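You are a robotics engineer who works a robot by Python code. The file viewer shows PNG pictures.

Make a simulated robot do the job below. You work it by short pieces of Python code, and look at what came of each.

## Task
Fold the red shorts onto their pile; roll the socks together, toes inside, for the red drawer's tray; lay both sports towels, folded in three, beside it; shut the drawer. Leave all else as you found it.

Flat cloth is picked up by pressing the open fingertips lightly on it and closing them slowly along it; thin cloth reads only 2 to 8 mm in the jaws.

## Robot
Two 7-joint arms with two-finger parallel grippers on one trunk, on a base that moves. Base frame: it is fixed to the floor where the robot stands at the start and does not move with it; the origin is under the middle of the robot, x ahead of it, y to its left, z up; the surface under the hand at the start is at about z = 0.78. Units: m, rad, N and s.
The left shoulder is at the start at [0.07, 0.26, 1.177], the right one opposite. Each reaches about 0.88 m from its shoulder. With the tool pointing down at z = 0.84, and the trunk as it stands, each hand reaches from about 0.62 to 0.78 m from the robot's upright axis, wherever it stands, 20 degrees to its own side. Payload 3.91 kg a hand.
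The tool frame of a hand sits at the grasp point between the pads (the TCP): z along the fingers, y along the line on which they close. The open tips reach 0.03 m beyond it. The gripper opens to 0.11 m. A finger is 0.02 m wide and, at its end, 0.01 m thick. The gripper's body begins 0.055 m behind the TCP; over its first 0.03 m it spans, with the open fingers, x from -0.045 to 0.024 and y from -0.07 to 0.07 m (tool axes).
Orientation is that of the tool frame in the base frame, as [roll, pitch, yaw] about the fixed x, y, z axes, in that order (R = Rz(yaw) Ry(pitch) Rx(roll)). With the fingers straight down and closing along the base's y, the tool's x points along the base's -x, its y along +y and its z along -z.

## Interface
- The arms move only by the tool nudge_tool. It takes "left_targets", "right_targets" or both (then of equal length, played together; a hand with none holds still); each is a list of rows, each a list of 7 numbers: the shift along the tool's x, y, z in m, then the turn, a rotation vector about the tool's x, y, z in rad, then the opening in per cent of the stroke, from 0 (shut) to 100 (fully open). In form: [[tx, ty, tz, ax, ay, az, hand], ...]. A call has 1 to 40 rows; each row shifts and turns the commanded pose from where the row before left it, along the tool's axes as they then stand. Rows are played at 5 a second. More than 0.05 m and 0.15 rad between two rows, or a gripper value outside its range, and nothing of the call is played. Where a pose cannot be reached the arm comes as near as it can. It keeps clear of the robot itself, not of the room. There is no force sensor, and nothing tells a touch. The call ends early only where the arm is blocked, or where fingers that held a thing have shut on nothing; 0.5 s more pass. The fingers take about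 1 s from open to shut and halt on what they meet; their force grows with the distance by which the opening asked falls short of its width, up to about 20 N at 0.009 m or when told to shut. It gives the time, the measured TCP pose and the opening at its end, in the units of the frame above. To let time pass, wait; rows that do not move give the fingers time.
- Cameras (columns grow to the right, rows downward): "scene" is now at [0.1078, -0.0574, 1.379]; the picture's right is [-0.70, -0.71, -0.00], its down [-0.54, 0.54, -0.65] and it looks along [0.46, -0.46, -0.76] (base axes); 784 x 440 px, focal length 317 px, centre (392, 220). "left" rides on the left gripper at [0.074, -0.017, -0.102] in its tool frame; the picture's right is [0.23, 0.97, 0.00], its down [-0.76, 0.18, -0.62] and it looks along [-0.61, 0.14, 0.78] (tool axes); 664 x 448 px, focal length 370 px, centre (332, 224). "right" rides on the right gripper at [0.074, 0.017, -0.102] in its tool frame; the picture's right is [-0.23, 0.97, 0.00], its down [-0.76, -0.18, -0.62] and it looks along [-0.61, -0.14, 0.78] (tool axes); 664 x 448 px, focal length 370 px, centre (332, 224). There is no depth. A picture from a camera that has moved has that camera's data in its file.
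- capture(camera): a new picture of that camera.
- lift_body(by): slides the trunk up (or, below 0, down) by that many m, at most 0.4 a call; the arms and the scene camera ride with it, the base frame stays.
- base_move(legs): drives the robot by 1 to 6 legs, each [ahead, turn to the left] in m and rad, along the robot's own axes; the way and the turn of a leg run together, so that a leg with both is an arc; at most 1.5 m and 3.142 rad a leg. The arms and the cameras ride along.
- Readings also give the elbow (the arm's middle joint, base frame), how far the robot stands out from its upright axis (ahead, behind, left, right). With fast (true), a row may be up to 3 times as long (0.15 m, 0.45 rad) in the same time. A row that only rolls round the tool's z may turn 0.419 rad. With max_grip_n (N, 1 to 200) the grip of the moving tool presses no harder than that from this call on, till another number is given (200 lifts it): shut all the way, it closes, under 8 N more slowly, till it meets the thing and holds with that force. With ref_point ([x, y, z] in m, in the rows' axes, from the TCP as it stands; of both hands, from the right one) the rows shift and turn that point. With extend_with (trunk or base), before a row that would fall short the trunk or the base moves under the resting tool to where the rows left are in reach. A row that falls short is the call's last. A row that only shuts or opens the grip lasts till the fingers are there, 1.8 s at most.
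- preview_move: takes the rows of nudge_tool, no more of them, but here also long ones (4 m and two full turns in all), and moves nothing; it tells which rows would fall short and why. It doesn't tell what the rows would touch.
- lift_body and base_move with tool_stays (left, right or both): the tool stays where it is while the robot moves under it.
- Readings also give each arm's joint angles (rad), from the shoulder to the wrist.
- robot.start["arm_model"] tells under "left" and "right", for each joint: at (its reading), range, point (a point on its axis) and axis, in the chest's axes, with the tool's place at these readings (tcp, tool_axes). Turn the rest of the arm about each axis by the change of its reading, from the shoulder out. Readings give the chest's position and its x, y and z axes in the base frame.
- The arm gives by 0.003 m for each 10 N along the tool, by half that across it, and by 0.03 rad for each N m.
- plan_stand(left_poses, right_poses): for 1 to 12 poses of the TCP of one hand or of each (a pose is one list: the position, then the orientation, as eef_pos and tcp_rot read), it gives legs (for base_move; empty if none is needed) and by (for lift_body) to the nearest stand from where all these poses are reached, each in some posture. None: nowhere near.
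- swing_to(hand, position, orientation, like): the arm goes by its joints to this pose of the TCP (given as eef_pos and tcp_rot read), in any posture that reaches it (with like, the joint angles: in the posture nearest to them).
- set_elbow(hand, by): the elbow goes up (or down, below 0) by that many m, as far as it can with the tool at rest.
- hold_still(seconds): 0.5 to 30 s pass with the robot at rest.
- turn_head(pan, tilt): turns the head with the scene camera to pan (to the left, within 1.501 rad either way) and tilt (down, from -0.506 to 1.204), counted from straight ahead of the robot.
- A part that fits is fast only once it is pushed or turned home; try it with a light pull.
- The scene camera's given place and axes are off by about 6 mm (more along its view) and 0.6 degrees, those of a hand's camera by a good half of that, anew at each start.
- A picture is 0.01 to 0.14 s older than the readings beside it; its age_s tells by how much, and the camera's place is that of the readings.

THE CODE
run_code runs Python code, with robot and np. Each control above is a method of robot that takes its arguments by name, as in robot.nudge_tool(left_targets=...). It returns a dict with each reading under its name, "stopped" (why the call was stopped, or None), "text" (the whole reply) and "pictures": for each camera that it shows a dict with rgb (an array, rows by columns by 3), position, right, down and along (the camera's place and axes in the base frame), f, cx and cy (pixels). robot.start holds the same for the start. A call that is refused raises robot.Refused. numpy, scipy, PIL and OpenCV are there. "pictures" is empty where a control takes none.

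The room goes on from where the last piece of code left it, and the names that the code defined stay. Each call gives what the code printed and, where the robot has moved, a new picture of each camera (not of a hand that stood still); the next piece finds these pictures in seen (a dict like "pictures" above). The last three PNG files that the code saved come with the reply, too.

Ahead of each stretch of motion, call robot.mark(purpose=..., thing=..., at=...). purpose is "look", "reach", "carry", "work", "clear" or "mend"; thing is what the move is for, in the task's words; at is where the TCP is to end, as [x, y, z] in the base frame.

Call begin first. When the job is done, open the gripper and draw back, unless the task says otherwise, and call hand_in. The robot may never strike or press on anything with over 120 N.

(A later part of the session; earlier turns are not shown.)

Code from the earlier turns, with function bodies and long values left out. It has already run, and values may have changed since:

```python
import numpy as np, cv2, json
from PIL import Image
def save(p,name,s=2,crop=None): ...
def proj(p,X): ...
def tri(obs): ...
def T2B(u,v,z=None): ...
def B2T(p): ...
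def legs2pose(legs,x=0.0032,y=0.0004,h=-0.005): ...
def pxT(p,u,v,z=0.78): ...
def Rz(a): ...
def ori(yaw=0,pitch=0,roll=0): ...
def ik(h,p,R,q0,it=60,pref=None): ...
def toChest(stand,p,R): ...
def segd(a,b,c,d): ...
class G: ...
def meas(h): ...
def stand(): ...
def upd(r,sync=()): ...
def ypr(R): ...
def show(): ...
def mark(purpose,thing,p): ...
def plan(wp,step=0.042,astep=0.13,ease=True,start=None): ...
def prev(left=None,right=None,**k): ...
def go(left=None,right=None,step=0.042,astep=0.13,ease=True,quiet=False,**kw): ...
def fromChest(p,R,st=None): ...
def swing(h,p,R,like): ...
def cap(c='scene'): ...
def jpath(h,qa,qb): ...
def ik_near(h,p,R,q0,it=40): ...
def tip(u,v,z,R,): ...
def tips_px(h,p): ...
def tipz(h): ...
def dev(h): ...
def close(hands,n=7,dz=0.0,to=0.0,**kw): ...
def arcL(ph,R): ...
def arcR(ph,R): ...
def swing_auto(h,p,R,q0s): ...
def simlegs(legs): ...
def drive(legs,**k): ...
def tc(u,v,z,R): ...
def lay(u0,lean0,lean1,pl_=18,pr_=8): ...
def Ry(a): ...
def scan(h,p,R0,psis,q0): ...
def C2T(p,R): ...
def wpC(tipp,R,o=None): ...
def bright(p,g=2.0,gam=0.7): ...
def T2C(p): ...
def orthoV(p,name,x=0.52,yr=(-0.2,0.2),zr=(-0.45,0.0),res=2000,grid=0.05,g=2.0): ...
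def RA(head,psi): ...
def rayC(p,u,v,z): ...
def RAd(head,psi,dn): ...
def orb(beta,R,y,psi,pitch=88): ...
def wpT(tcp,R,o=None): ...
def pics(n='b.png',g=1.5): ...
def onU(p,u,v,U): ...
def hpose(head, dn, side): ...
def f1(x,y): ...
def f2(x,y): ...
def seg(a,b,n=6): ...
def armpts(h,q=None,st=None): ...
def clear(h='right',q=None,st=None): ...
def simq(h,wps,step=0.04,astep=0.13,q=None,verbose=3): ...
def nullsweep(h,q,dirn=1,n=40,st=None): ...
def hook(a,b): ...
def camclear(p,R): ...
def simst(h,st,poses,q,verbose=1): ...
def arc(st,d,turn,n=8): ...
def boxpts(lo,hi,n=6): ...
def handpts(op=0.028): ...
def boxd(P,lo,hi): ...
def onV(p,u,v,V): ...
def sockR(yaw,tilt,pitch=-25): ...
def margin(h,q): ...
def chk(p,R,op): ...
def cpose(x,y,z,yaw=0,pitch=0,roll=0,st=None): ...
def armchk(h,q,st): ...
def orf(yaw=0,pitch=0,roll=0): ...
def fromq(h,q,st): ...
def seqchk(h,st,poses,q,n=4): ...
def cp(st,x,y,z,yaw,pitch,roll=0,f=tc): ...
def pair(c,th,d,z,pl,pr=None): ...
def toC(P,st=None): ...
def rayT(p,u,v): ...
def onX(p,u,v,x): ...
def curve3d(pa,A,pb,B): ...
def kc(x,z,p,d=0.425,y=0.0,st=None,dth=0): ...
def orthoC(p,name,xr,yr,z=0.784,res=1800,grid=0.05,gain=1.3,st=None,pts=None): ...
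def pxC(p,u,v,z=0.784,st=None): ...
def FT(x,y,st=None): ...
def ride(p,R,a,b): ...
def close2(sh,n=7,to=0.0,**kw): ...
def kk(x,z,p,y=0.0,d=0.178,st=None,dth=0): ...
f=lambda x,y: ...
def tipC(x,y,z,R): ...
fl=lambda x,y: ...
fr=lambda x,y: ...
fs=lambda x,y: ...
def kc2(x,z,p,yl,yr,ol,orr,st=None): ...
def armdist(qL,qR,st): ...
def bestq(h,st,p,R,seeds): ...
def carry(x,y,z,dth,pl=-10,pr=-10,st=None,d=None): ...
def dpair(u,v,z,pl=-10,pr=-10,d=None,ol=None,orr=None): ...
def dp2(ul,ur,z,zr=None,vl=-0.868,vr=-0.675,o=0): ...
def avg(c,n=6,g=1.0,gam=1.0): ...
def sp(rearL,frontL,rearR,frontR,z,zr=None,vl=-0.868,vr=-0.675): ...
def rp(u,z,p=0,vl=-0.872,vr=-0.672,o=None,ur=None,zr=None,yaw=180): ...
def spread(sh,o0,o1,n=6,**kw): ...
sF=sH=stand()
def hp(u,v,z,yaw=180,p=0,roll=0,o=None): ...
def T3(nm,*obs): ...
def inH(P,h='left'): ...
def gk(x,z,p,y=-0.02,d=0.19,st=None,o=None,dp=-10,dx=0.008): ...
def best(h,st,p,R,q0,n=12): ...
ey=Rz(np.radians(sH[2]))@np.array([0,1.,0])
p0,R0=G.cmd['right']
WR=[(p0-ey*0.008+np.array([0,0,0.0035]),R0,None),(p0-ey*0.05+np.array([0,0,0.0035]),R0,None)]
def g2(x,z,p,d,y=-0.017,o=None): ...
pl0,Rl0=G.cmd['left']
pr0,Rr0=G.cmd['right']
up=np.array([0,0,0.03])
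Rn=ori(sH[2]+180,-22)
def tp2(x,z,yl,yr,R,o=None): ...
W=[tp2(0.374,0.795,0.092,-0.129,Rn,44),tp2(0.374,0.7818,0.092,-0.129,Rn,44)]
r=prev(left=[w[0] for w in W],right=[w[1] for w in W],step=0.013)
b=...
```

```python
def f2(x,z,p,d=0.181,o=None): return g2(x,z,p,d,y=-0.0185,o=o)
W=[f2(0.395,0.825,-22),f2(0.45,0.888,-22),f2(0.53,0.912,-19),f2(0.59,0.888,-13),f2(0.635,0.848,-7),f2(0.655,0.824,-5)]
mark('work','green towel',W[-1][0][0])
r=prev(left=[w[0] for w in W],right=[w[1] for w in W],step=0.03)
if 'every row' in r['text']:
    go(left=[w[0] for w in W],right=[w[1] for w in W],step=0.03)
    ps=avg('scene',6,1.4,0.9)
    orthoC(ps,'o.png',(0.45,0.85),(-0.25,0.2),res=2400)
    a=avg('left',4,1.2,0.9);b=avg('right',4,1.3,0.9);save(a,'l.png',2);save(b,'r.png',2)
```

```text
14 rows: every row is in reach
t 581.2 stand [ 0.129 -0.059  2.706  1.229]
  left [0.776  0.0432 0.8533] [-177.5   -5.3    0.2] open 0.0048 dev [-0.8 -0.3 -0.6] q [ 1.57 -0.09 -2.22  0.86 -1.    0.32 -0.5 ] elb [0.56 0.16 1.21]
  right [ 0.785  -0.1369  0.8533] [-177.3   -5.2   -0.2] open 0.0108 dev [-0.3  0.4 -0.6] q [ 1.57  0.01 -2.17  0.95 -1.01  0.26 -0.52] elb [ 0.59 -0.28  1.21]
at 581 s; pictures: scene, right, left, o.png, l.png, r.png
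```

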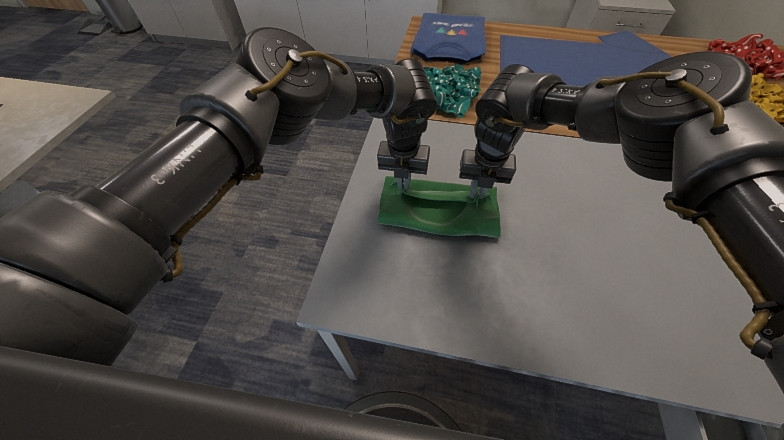

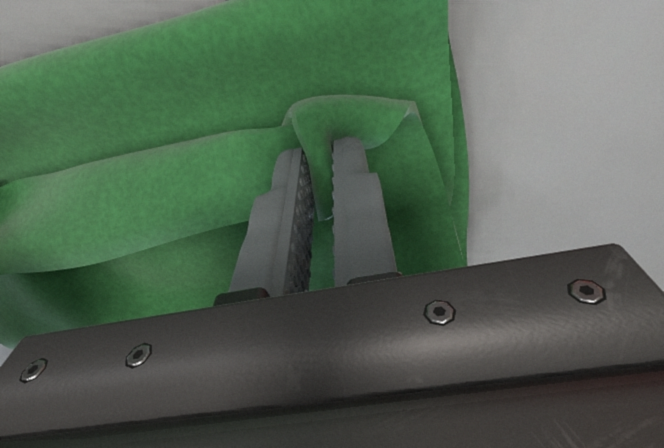

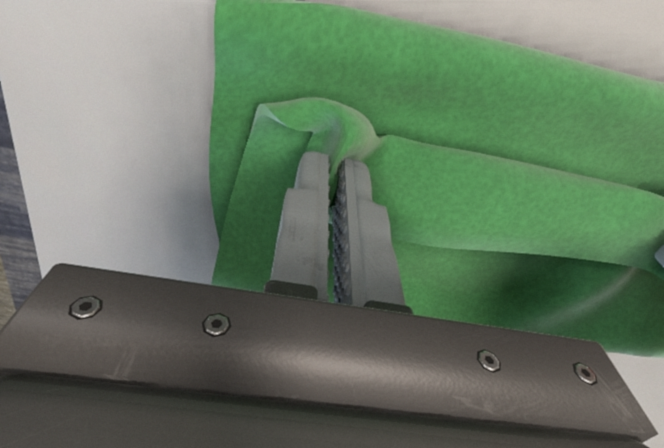

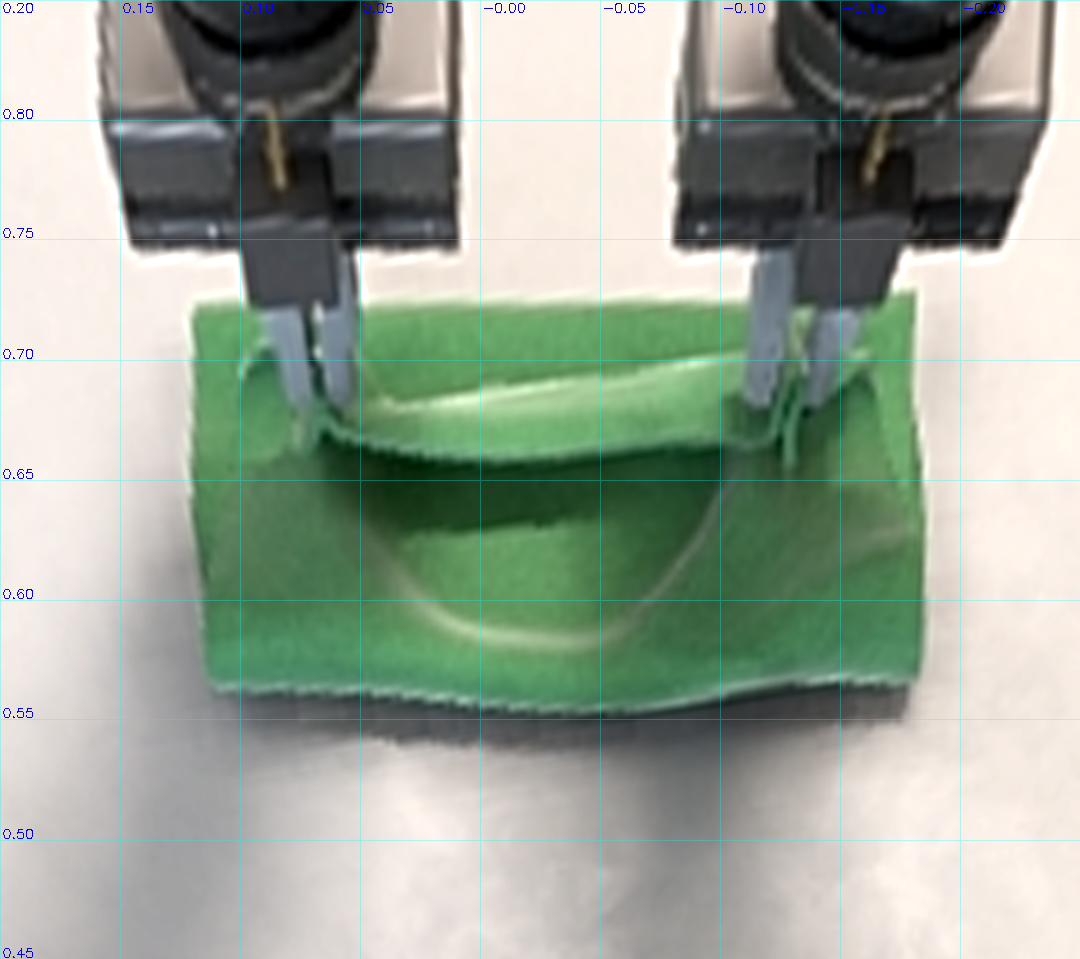

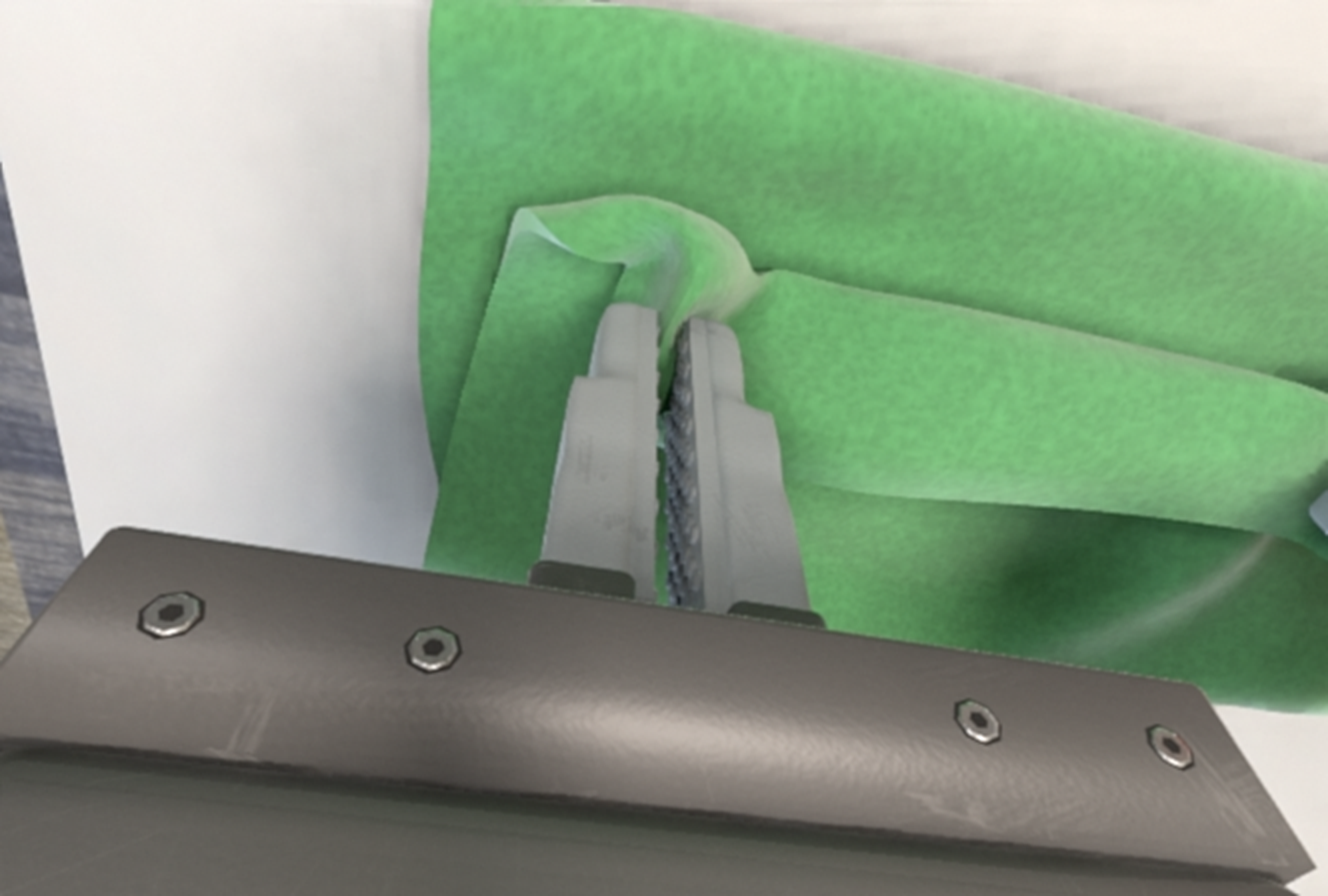

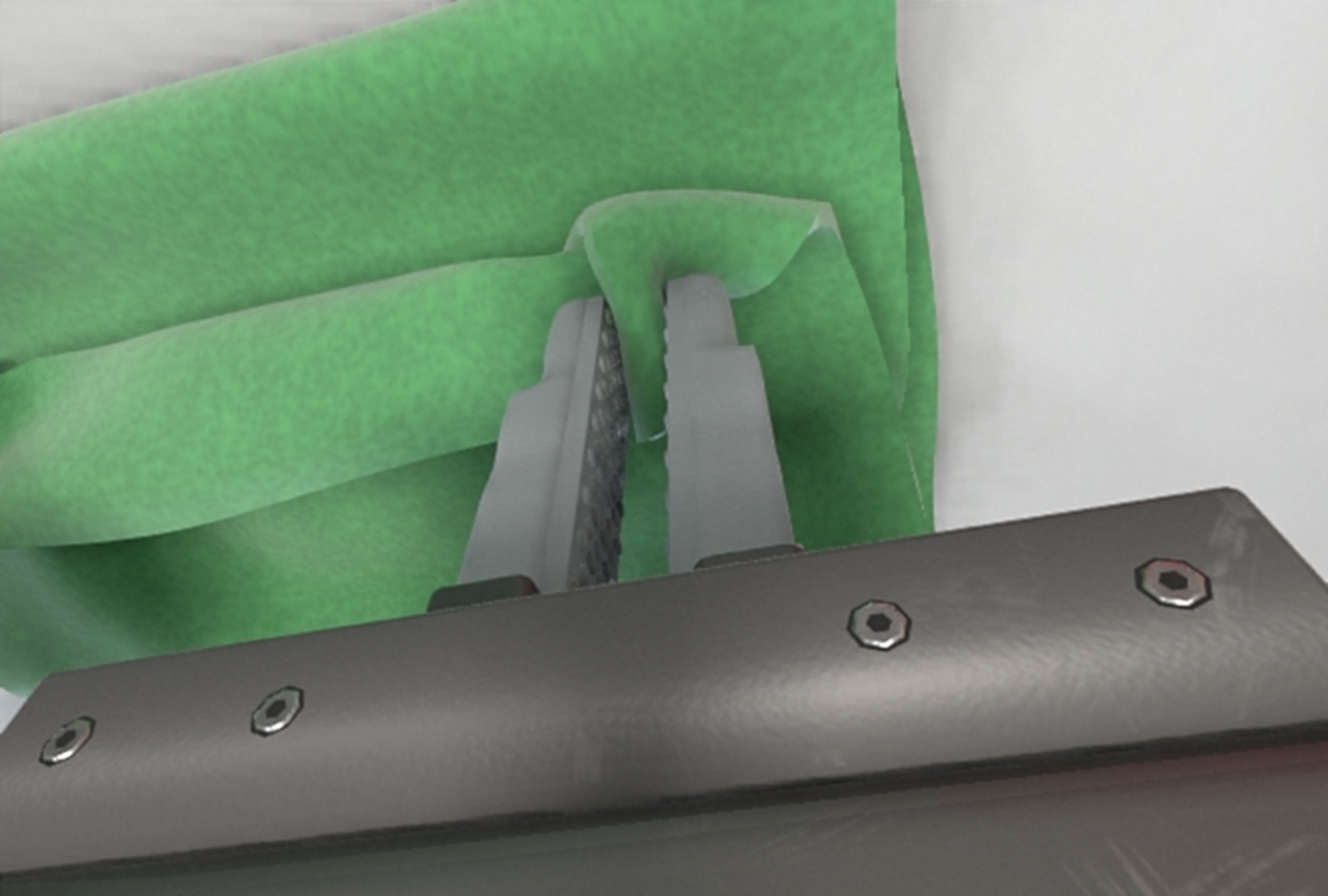

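```python
W=[f2(0.655,0.822,-5,0.185,12),f2(0.653,0.824,-5,0.215,46)]
mark('clear','green towel',W[-1][0][0])
go(left=[w[0] for w in W],right=[w[1] for w in W],step=0.008,ease=False)
ps=avg('scene',6,1.4,0.9)
orthoC(ps,'o.png',(0.45,0.85),(-0.25,0.2),res=2400)
a=avg('left',4,1.2,0.9);b=avg('right',4,1.3,0.9);save(a,'l.png',2);save(b,'r.png',2)
```

```text
t 582.3 stand [ 0.129 -0.059  2.706  1.229]
  left [0.7738 0.0594 0.8535] [-177.5   -4.8    0.3] open 0.0501 dev [-0.2 -1.  -0.4] q [ 1.57 -0.05 -2.21  0.91 -0.99  0.31 -0.51] elb [0.56 0.18 1.21]
  right [ 0.7834 -0.1545  0.8532] [-177.2   -5.2   -0.2] open 0.051 dev [-0.8 -0.1 -0.7] q [ 1.58  0.06 -2.17  1.   -1.    0.24 -0.53] elb [ 0.59 -0.3   1.22]
at 582 s; pictures: scene, right, left, o.png, l.png, r.png
```

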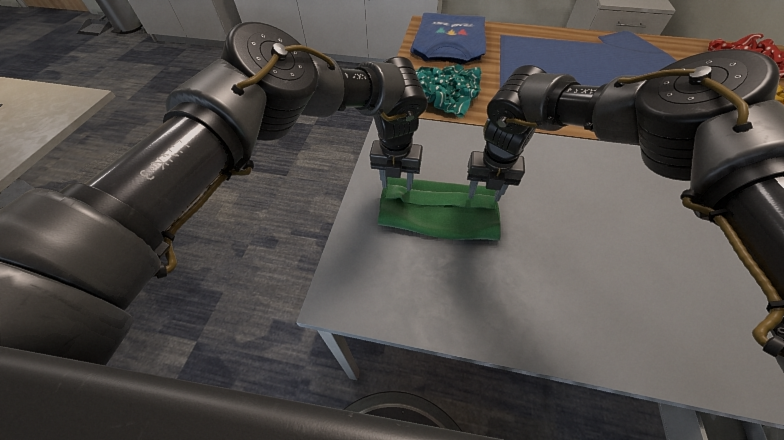

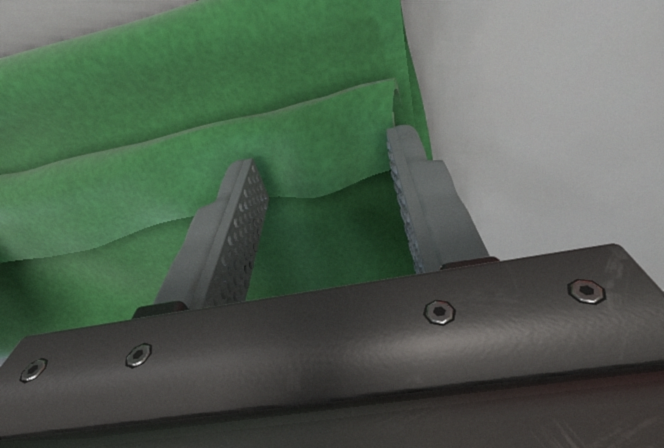

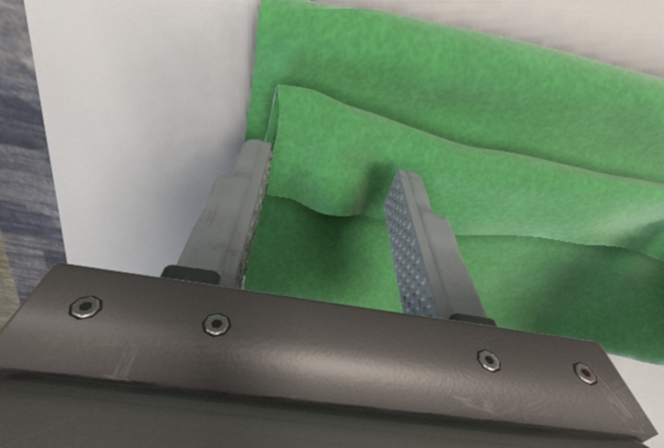

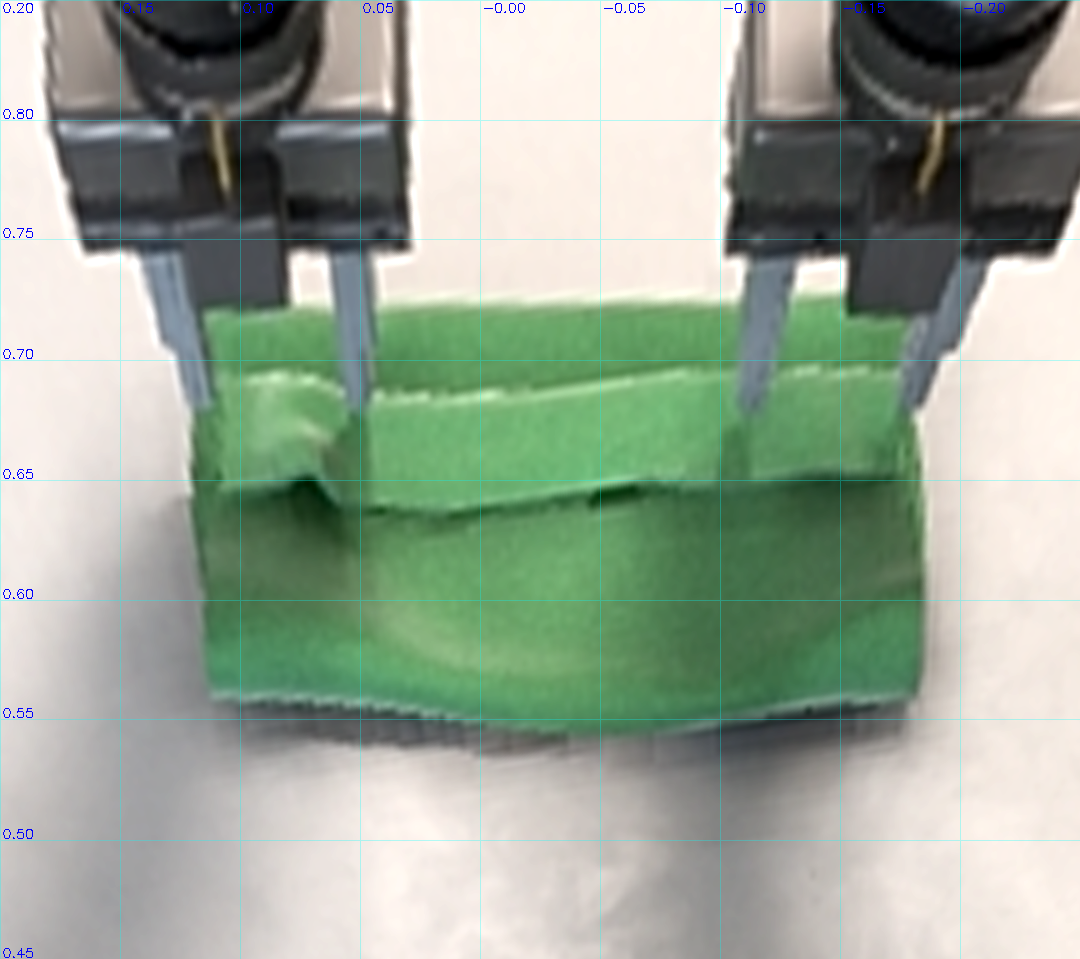

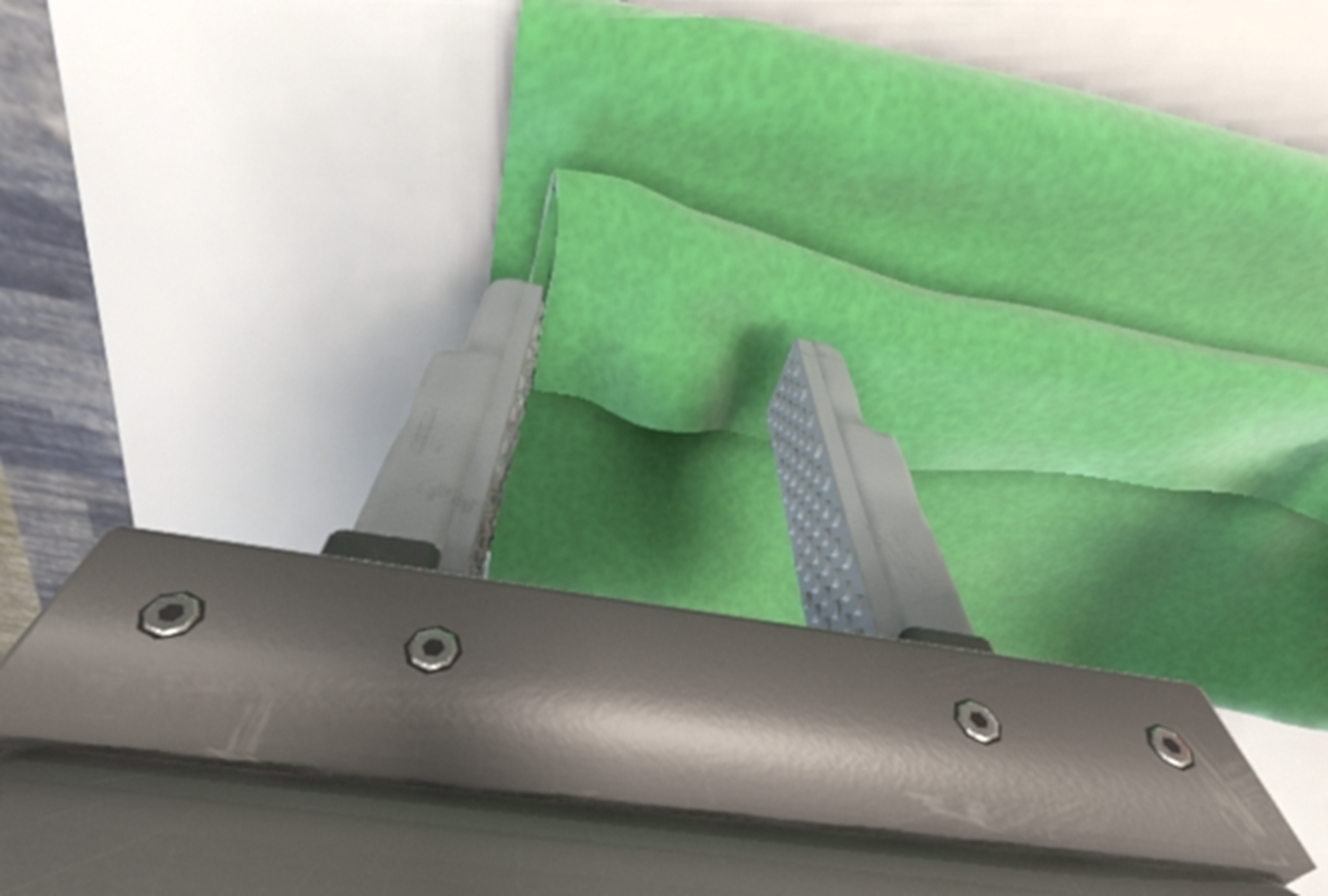

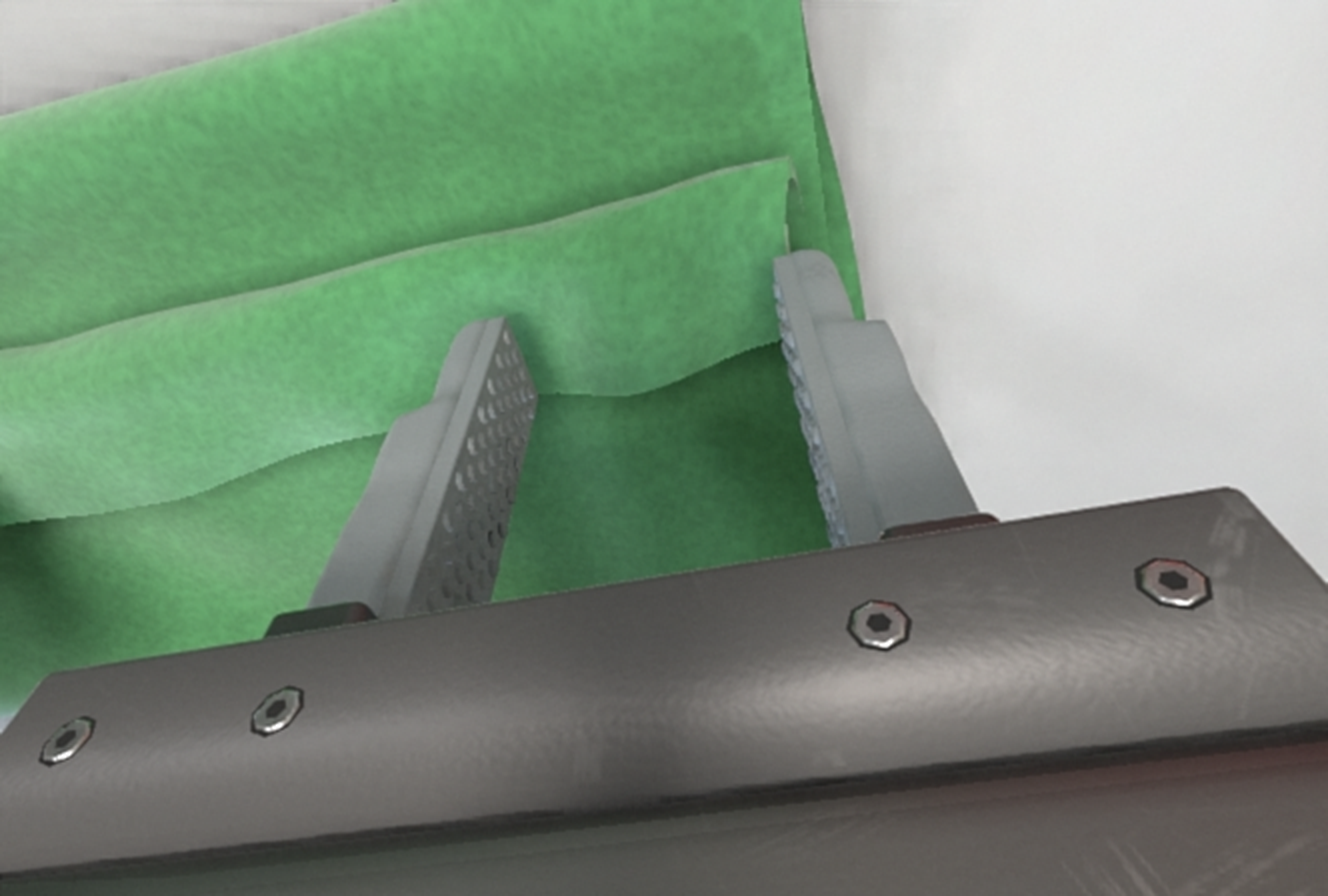

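```python
def opx(P,x,y,z=0.784):
    uv,_=proj(P,np.array(T2B(*FT(x,y),z)));return uv
for nm,H,hx,hy,x,y in (('ridge',a,680,432,0.651,0.073),('Lcorner',a,533,391,0.645,0.108),('Rcorner',b,784,343,0.652,-0.172),('curlL',a,556,171,0.694,0.105),('curlR',b,790,158,0.696,-0.172),('bump',a,1060,472,0.648,-0.055)):
    X,e=tri([(H,hx/2,hy/2),(ps,*opx(ps,x,y))]);print(nm,toC(B2T(X)).round(3),e)
for x,y in ((1000,470),(1200,490)):
    print([toC(pxT(a,x/2,y/2,z)).round(3).tolist() for z in (0.79,0.80,0.81)])
for x,y in ((100,515),(300,450),(600,396)):
    print([toC(pxT(b,x/2,y/2,z)).round(3).tolist() for z in (0.79,0.80,0.81)])
for y,x in ((0.02,0.635),(-0.03,0.642),(-0.08,0.648),(-0.13,0.652)):
    print(y,[toC(pxT(ps,*opx(ps,x,y),z)).round(3).tolist() for z in (0.79,0.80,0.81)])
```

```text
ridge [0.625 0.073 0.815] [array([7.3, 0.4]), array([-1.4,  0.1])]
Lcorner [0.625 0.108 0.808] [array([8.5, 0.7]), array([-1.5, -0.2])]
Rcorner [ 0.635 -0.157  0.806] [array([18.3,  0.5]), array([-3.5, -0.6])]
curlL [0.675 0.108 0.805] [array([15.4,  2. ]), array([-2.3, -0.3])]
curlR [ 0.676 -0.161  0.807] [array([12.3, -0.3]), array([-1.9, -0.3])]
bump [ 0.627 -0.044  0.8  ] [array([23.,  1.]), array([-3.9,  2.2])]
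[[0.616, -0.022, 0.79], [0.622, -0.014, 0.8], [0.628, -0.007, 0.81]]
[[0.622, -0.084, 0.79], [0.627, -0.073, 0.8], [0.633, -0.062, 0.81]]
[[0.616, 0.06, 0.79], [0.621, 0.048, 0.8], [0.627, 0.037, 0.81]]
[[0.625, -0.012, 0.79], [0.63, -0.02, 0.8], [0.635, -0.027, 0.81]]
[[0.624, -0.1, 0.79], [0.629, -0.103, 0.8], [0.634, -0.105, 0.81]]
0.02 [[0.63, 0.02, 0.79], [0.622, 0.02, 0.8], [0.614, 0.02, 0.81]]
-0.03 [[0.637, -0.03, 0.79], [0.629, -0.029, 0.8], [0.621, -0.028, 0.81]]
-0.08 [[0.643, -0.079, 0.79], [0.635, -0.078, 0.8], [0.627, -0.076, 0.81]]
-0.13 [[0.647, -0.129, 0.79], [0.639, -0.127, 0.8], [0.631, -0.124, 0.81]]
at 582 s; pictures: none, as the robot has not moved
```

```python
def f3(x,z,p,d=0.182,o=None):
    R=ori(sH[2]+180,p);return (tip(*FT(x,-0.0185+d/2),z,R),R,o),(tip(*FT(x,-0.0185-d/2),z,R),R,o)
W=[f2(0.625,0.826,-2,0.195,52),f2(0.602,0.812,0,0.182,54),f2(0.606,0.796,0,0.182),f2(0.65,0.796,-5,0.182),f2(0.69,0.797,-13,0.182),f2(0.722,0.798,-20,0.182)]
mark('work','green towel',W[-1][0][0])
r=prev(left=[w[0] for w in W],right=[w[1] for w in W],step=0.02)
if 'every row' in r['text']:
    go(left=[w[0] for w in W],right=[w[1] for w in W],step=0.02)
    ps=avg('scene',6,1.4,0.9)
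    orthoC(ps,'o.png',(0.45,0.85),(-0.25,0.2),res=2400)
    a=avg('left',4,1.2,0.9);b=avg('right',4,1.3,0.9);save(a,'l.png',2);save(b,'r.png',2)
```

```text
10 rows: every row is in reach
t 584.8 stand [ 0.129 -0.059  2.706  1.23 ]
  left [0.8351 0.0466 0.826 ] [-177.4  -19.9    0.2] open 0.0573 dev [-0.9 -0.1 -0.2] q [ 1.46 -0.12 -2.21  0.69 -0.85  0.1  -0.58] elb [0.56 0.15 1.17]
  right [ 0.8444 -0.1347  0.8262] [-177.2  -20.     0. ] open 0.0588 dev [-0.3  0.4  0. ] q [ 1.49 -0.02 -2.22  0.82 -0.82  0.07 -0.56] elb [ 0.58 -0.27  1.18]
at 585 s; pictures: scene, right, left, o.png, l.png, r.png
```

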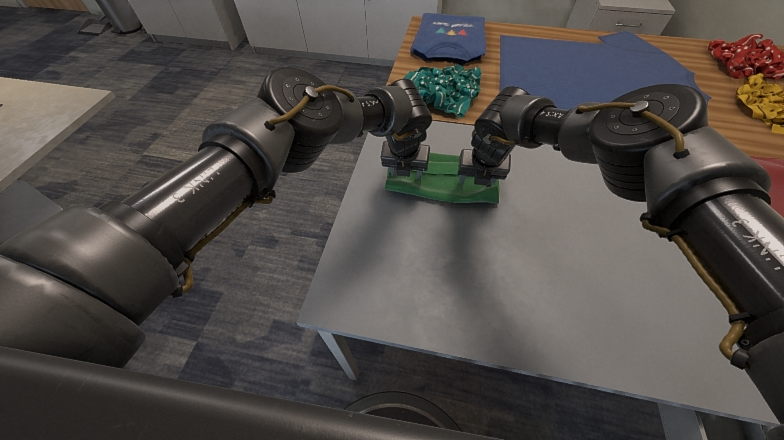

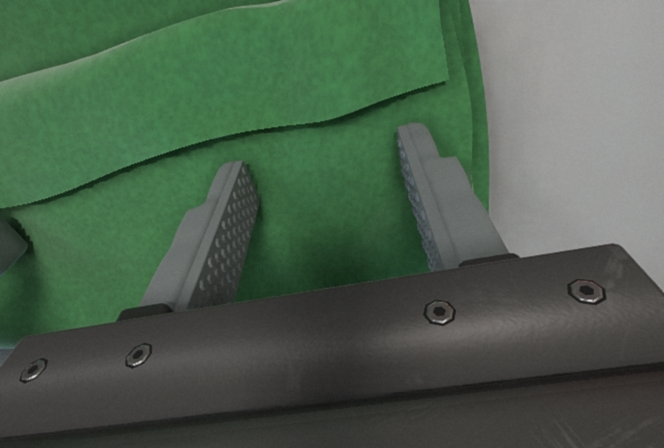

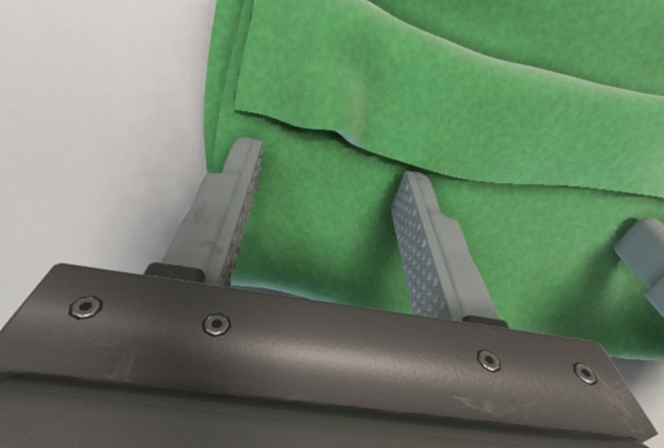

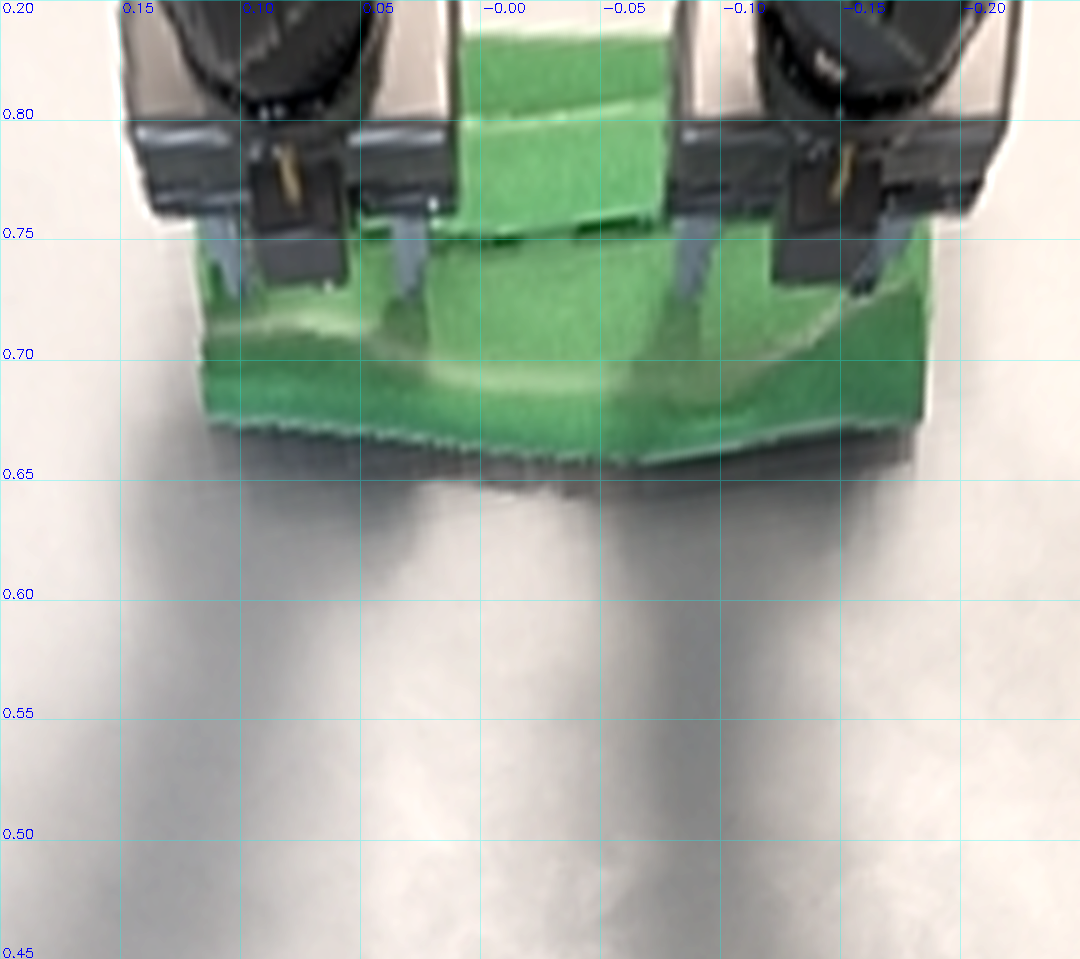

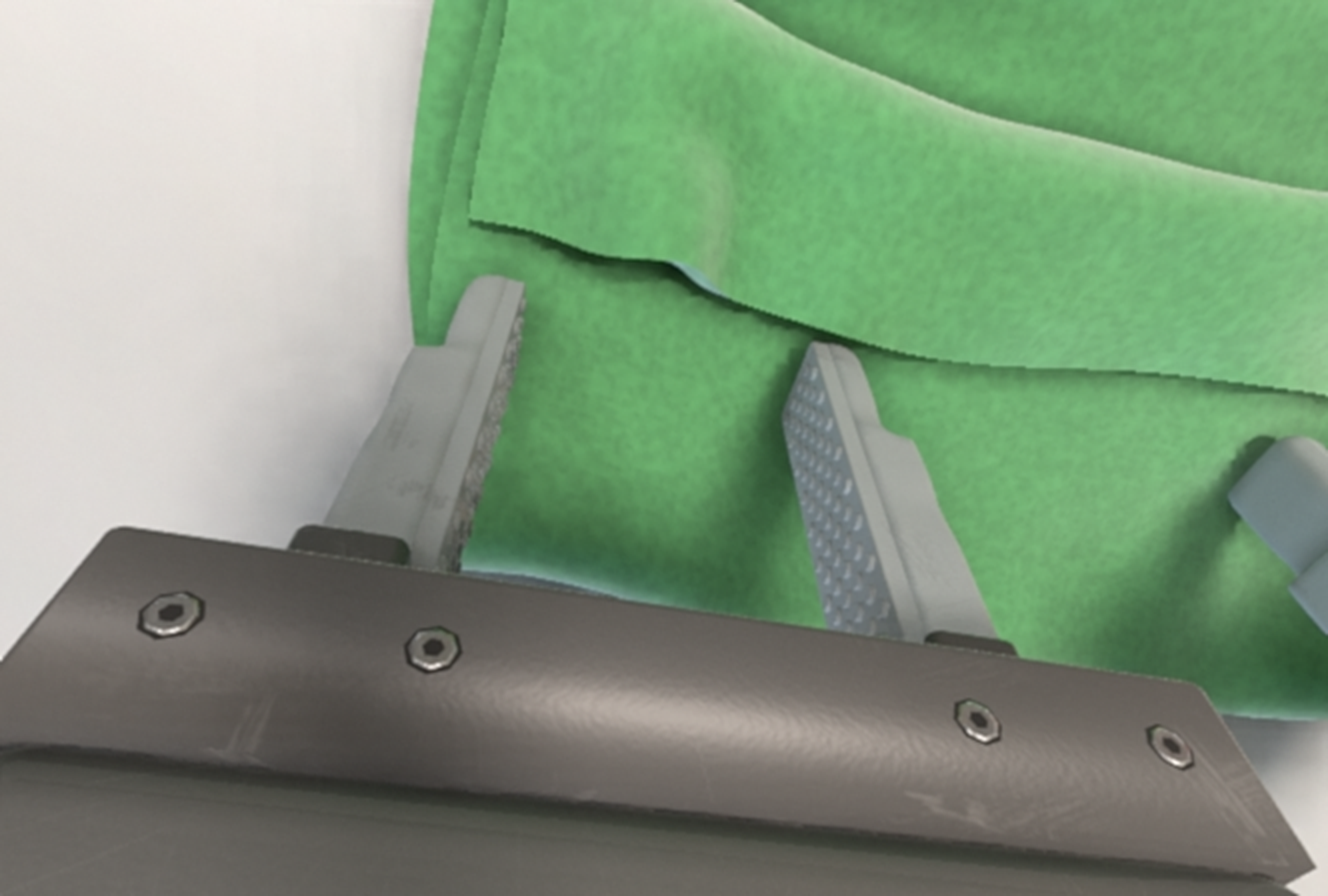

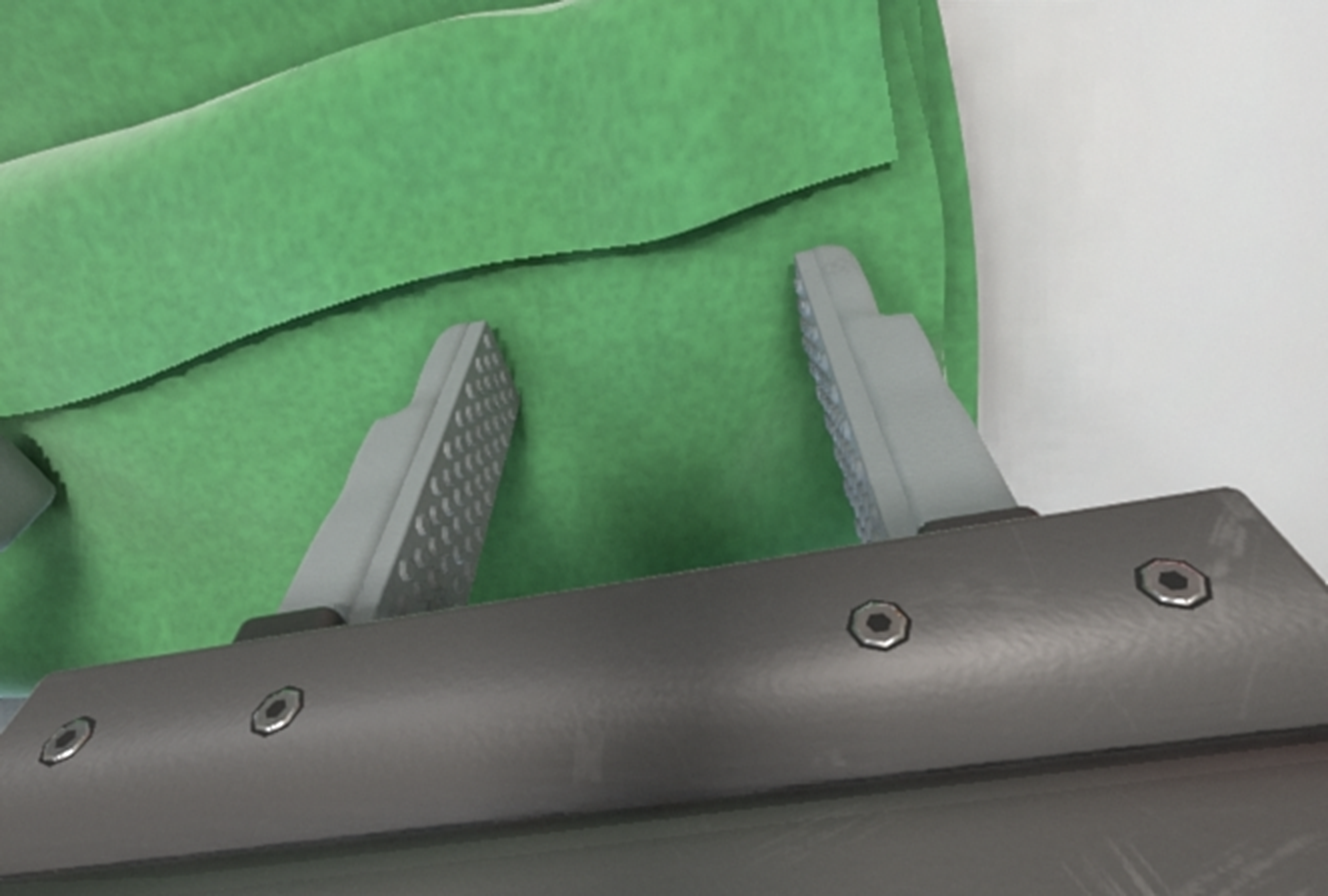

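```python
x0=toC(meas('left')[0]+meas('left')[1][:,2]*0.03)[0]-0.0094;print(x0)
W=[f3(x0,0.7885,-20),f3(x0-0.012,0.7885,-19),f3(x0-0.165,0.7885,-6)]
mark('mend','green towel',W[-1][0][0])
r=prev(left=[w[0] for w in W],right=[w[1] for w in W],step=[0.005,0.012,0.03])
if 'every row' in r['text']:
    go(left=[w[0] for w in W],right=[w[1] for w in W],step=[0.005,0.012,0.03]);print(tipz('left'),tipz('right'))
    ps=avg('scene',6,1.4,0.9)
    orthoC(ps,'o.png',(0.4,0.8),(-0.25,0.2),res=2400)
    a=avg('left',4,1.2,0.9);b=avg('right',4,1.3,0.9);save(a,'l.png',2);save(b,'r.png',2)
```

```text
0.71165852041696
9 rows: every row is in reach
t 587.1 stand [ 0.129 -0.059  2.706  1.23 ]
  left [0.6782 0.0386 0.821 ] [-1.775e+02 -6.300e+00  1.000e-01] open 0.0585 dev [ 0.2 -0.6  1.6] q [ 1.52  0.08 -2.07  1.39 -1.04 -0.07 -0.25] elb [0.56 0.22 1.2 ]
  right [ 0.6864 -0.1417  0.8209] [-177.3   -6.3   -0. ] open 0.0588 dev [-0.2  0.9  1.5] q [ 1.54  0.17 -2.09  1.46 -1.02 -0.09 -0.26] elb [ 0.59 -0.33  1.2 ]
[np.float64(0.7900325192478674), np.float64(0.790134624494416)] [np.float64(0.7899966547826163), np.float64(0.7899704182710852)]
at 587 s; pictures: scene, right, left, o.png, l.png, r.png
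```

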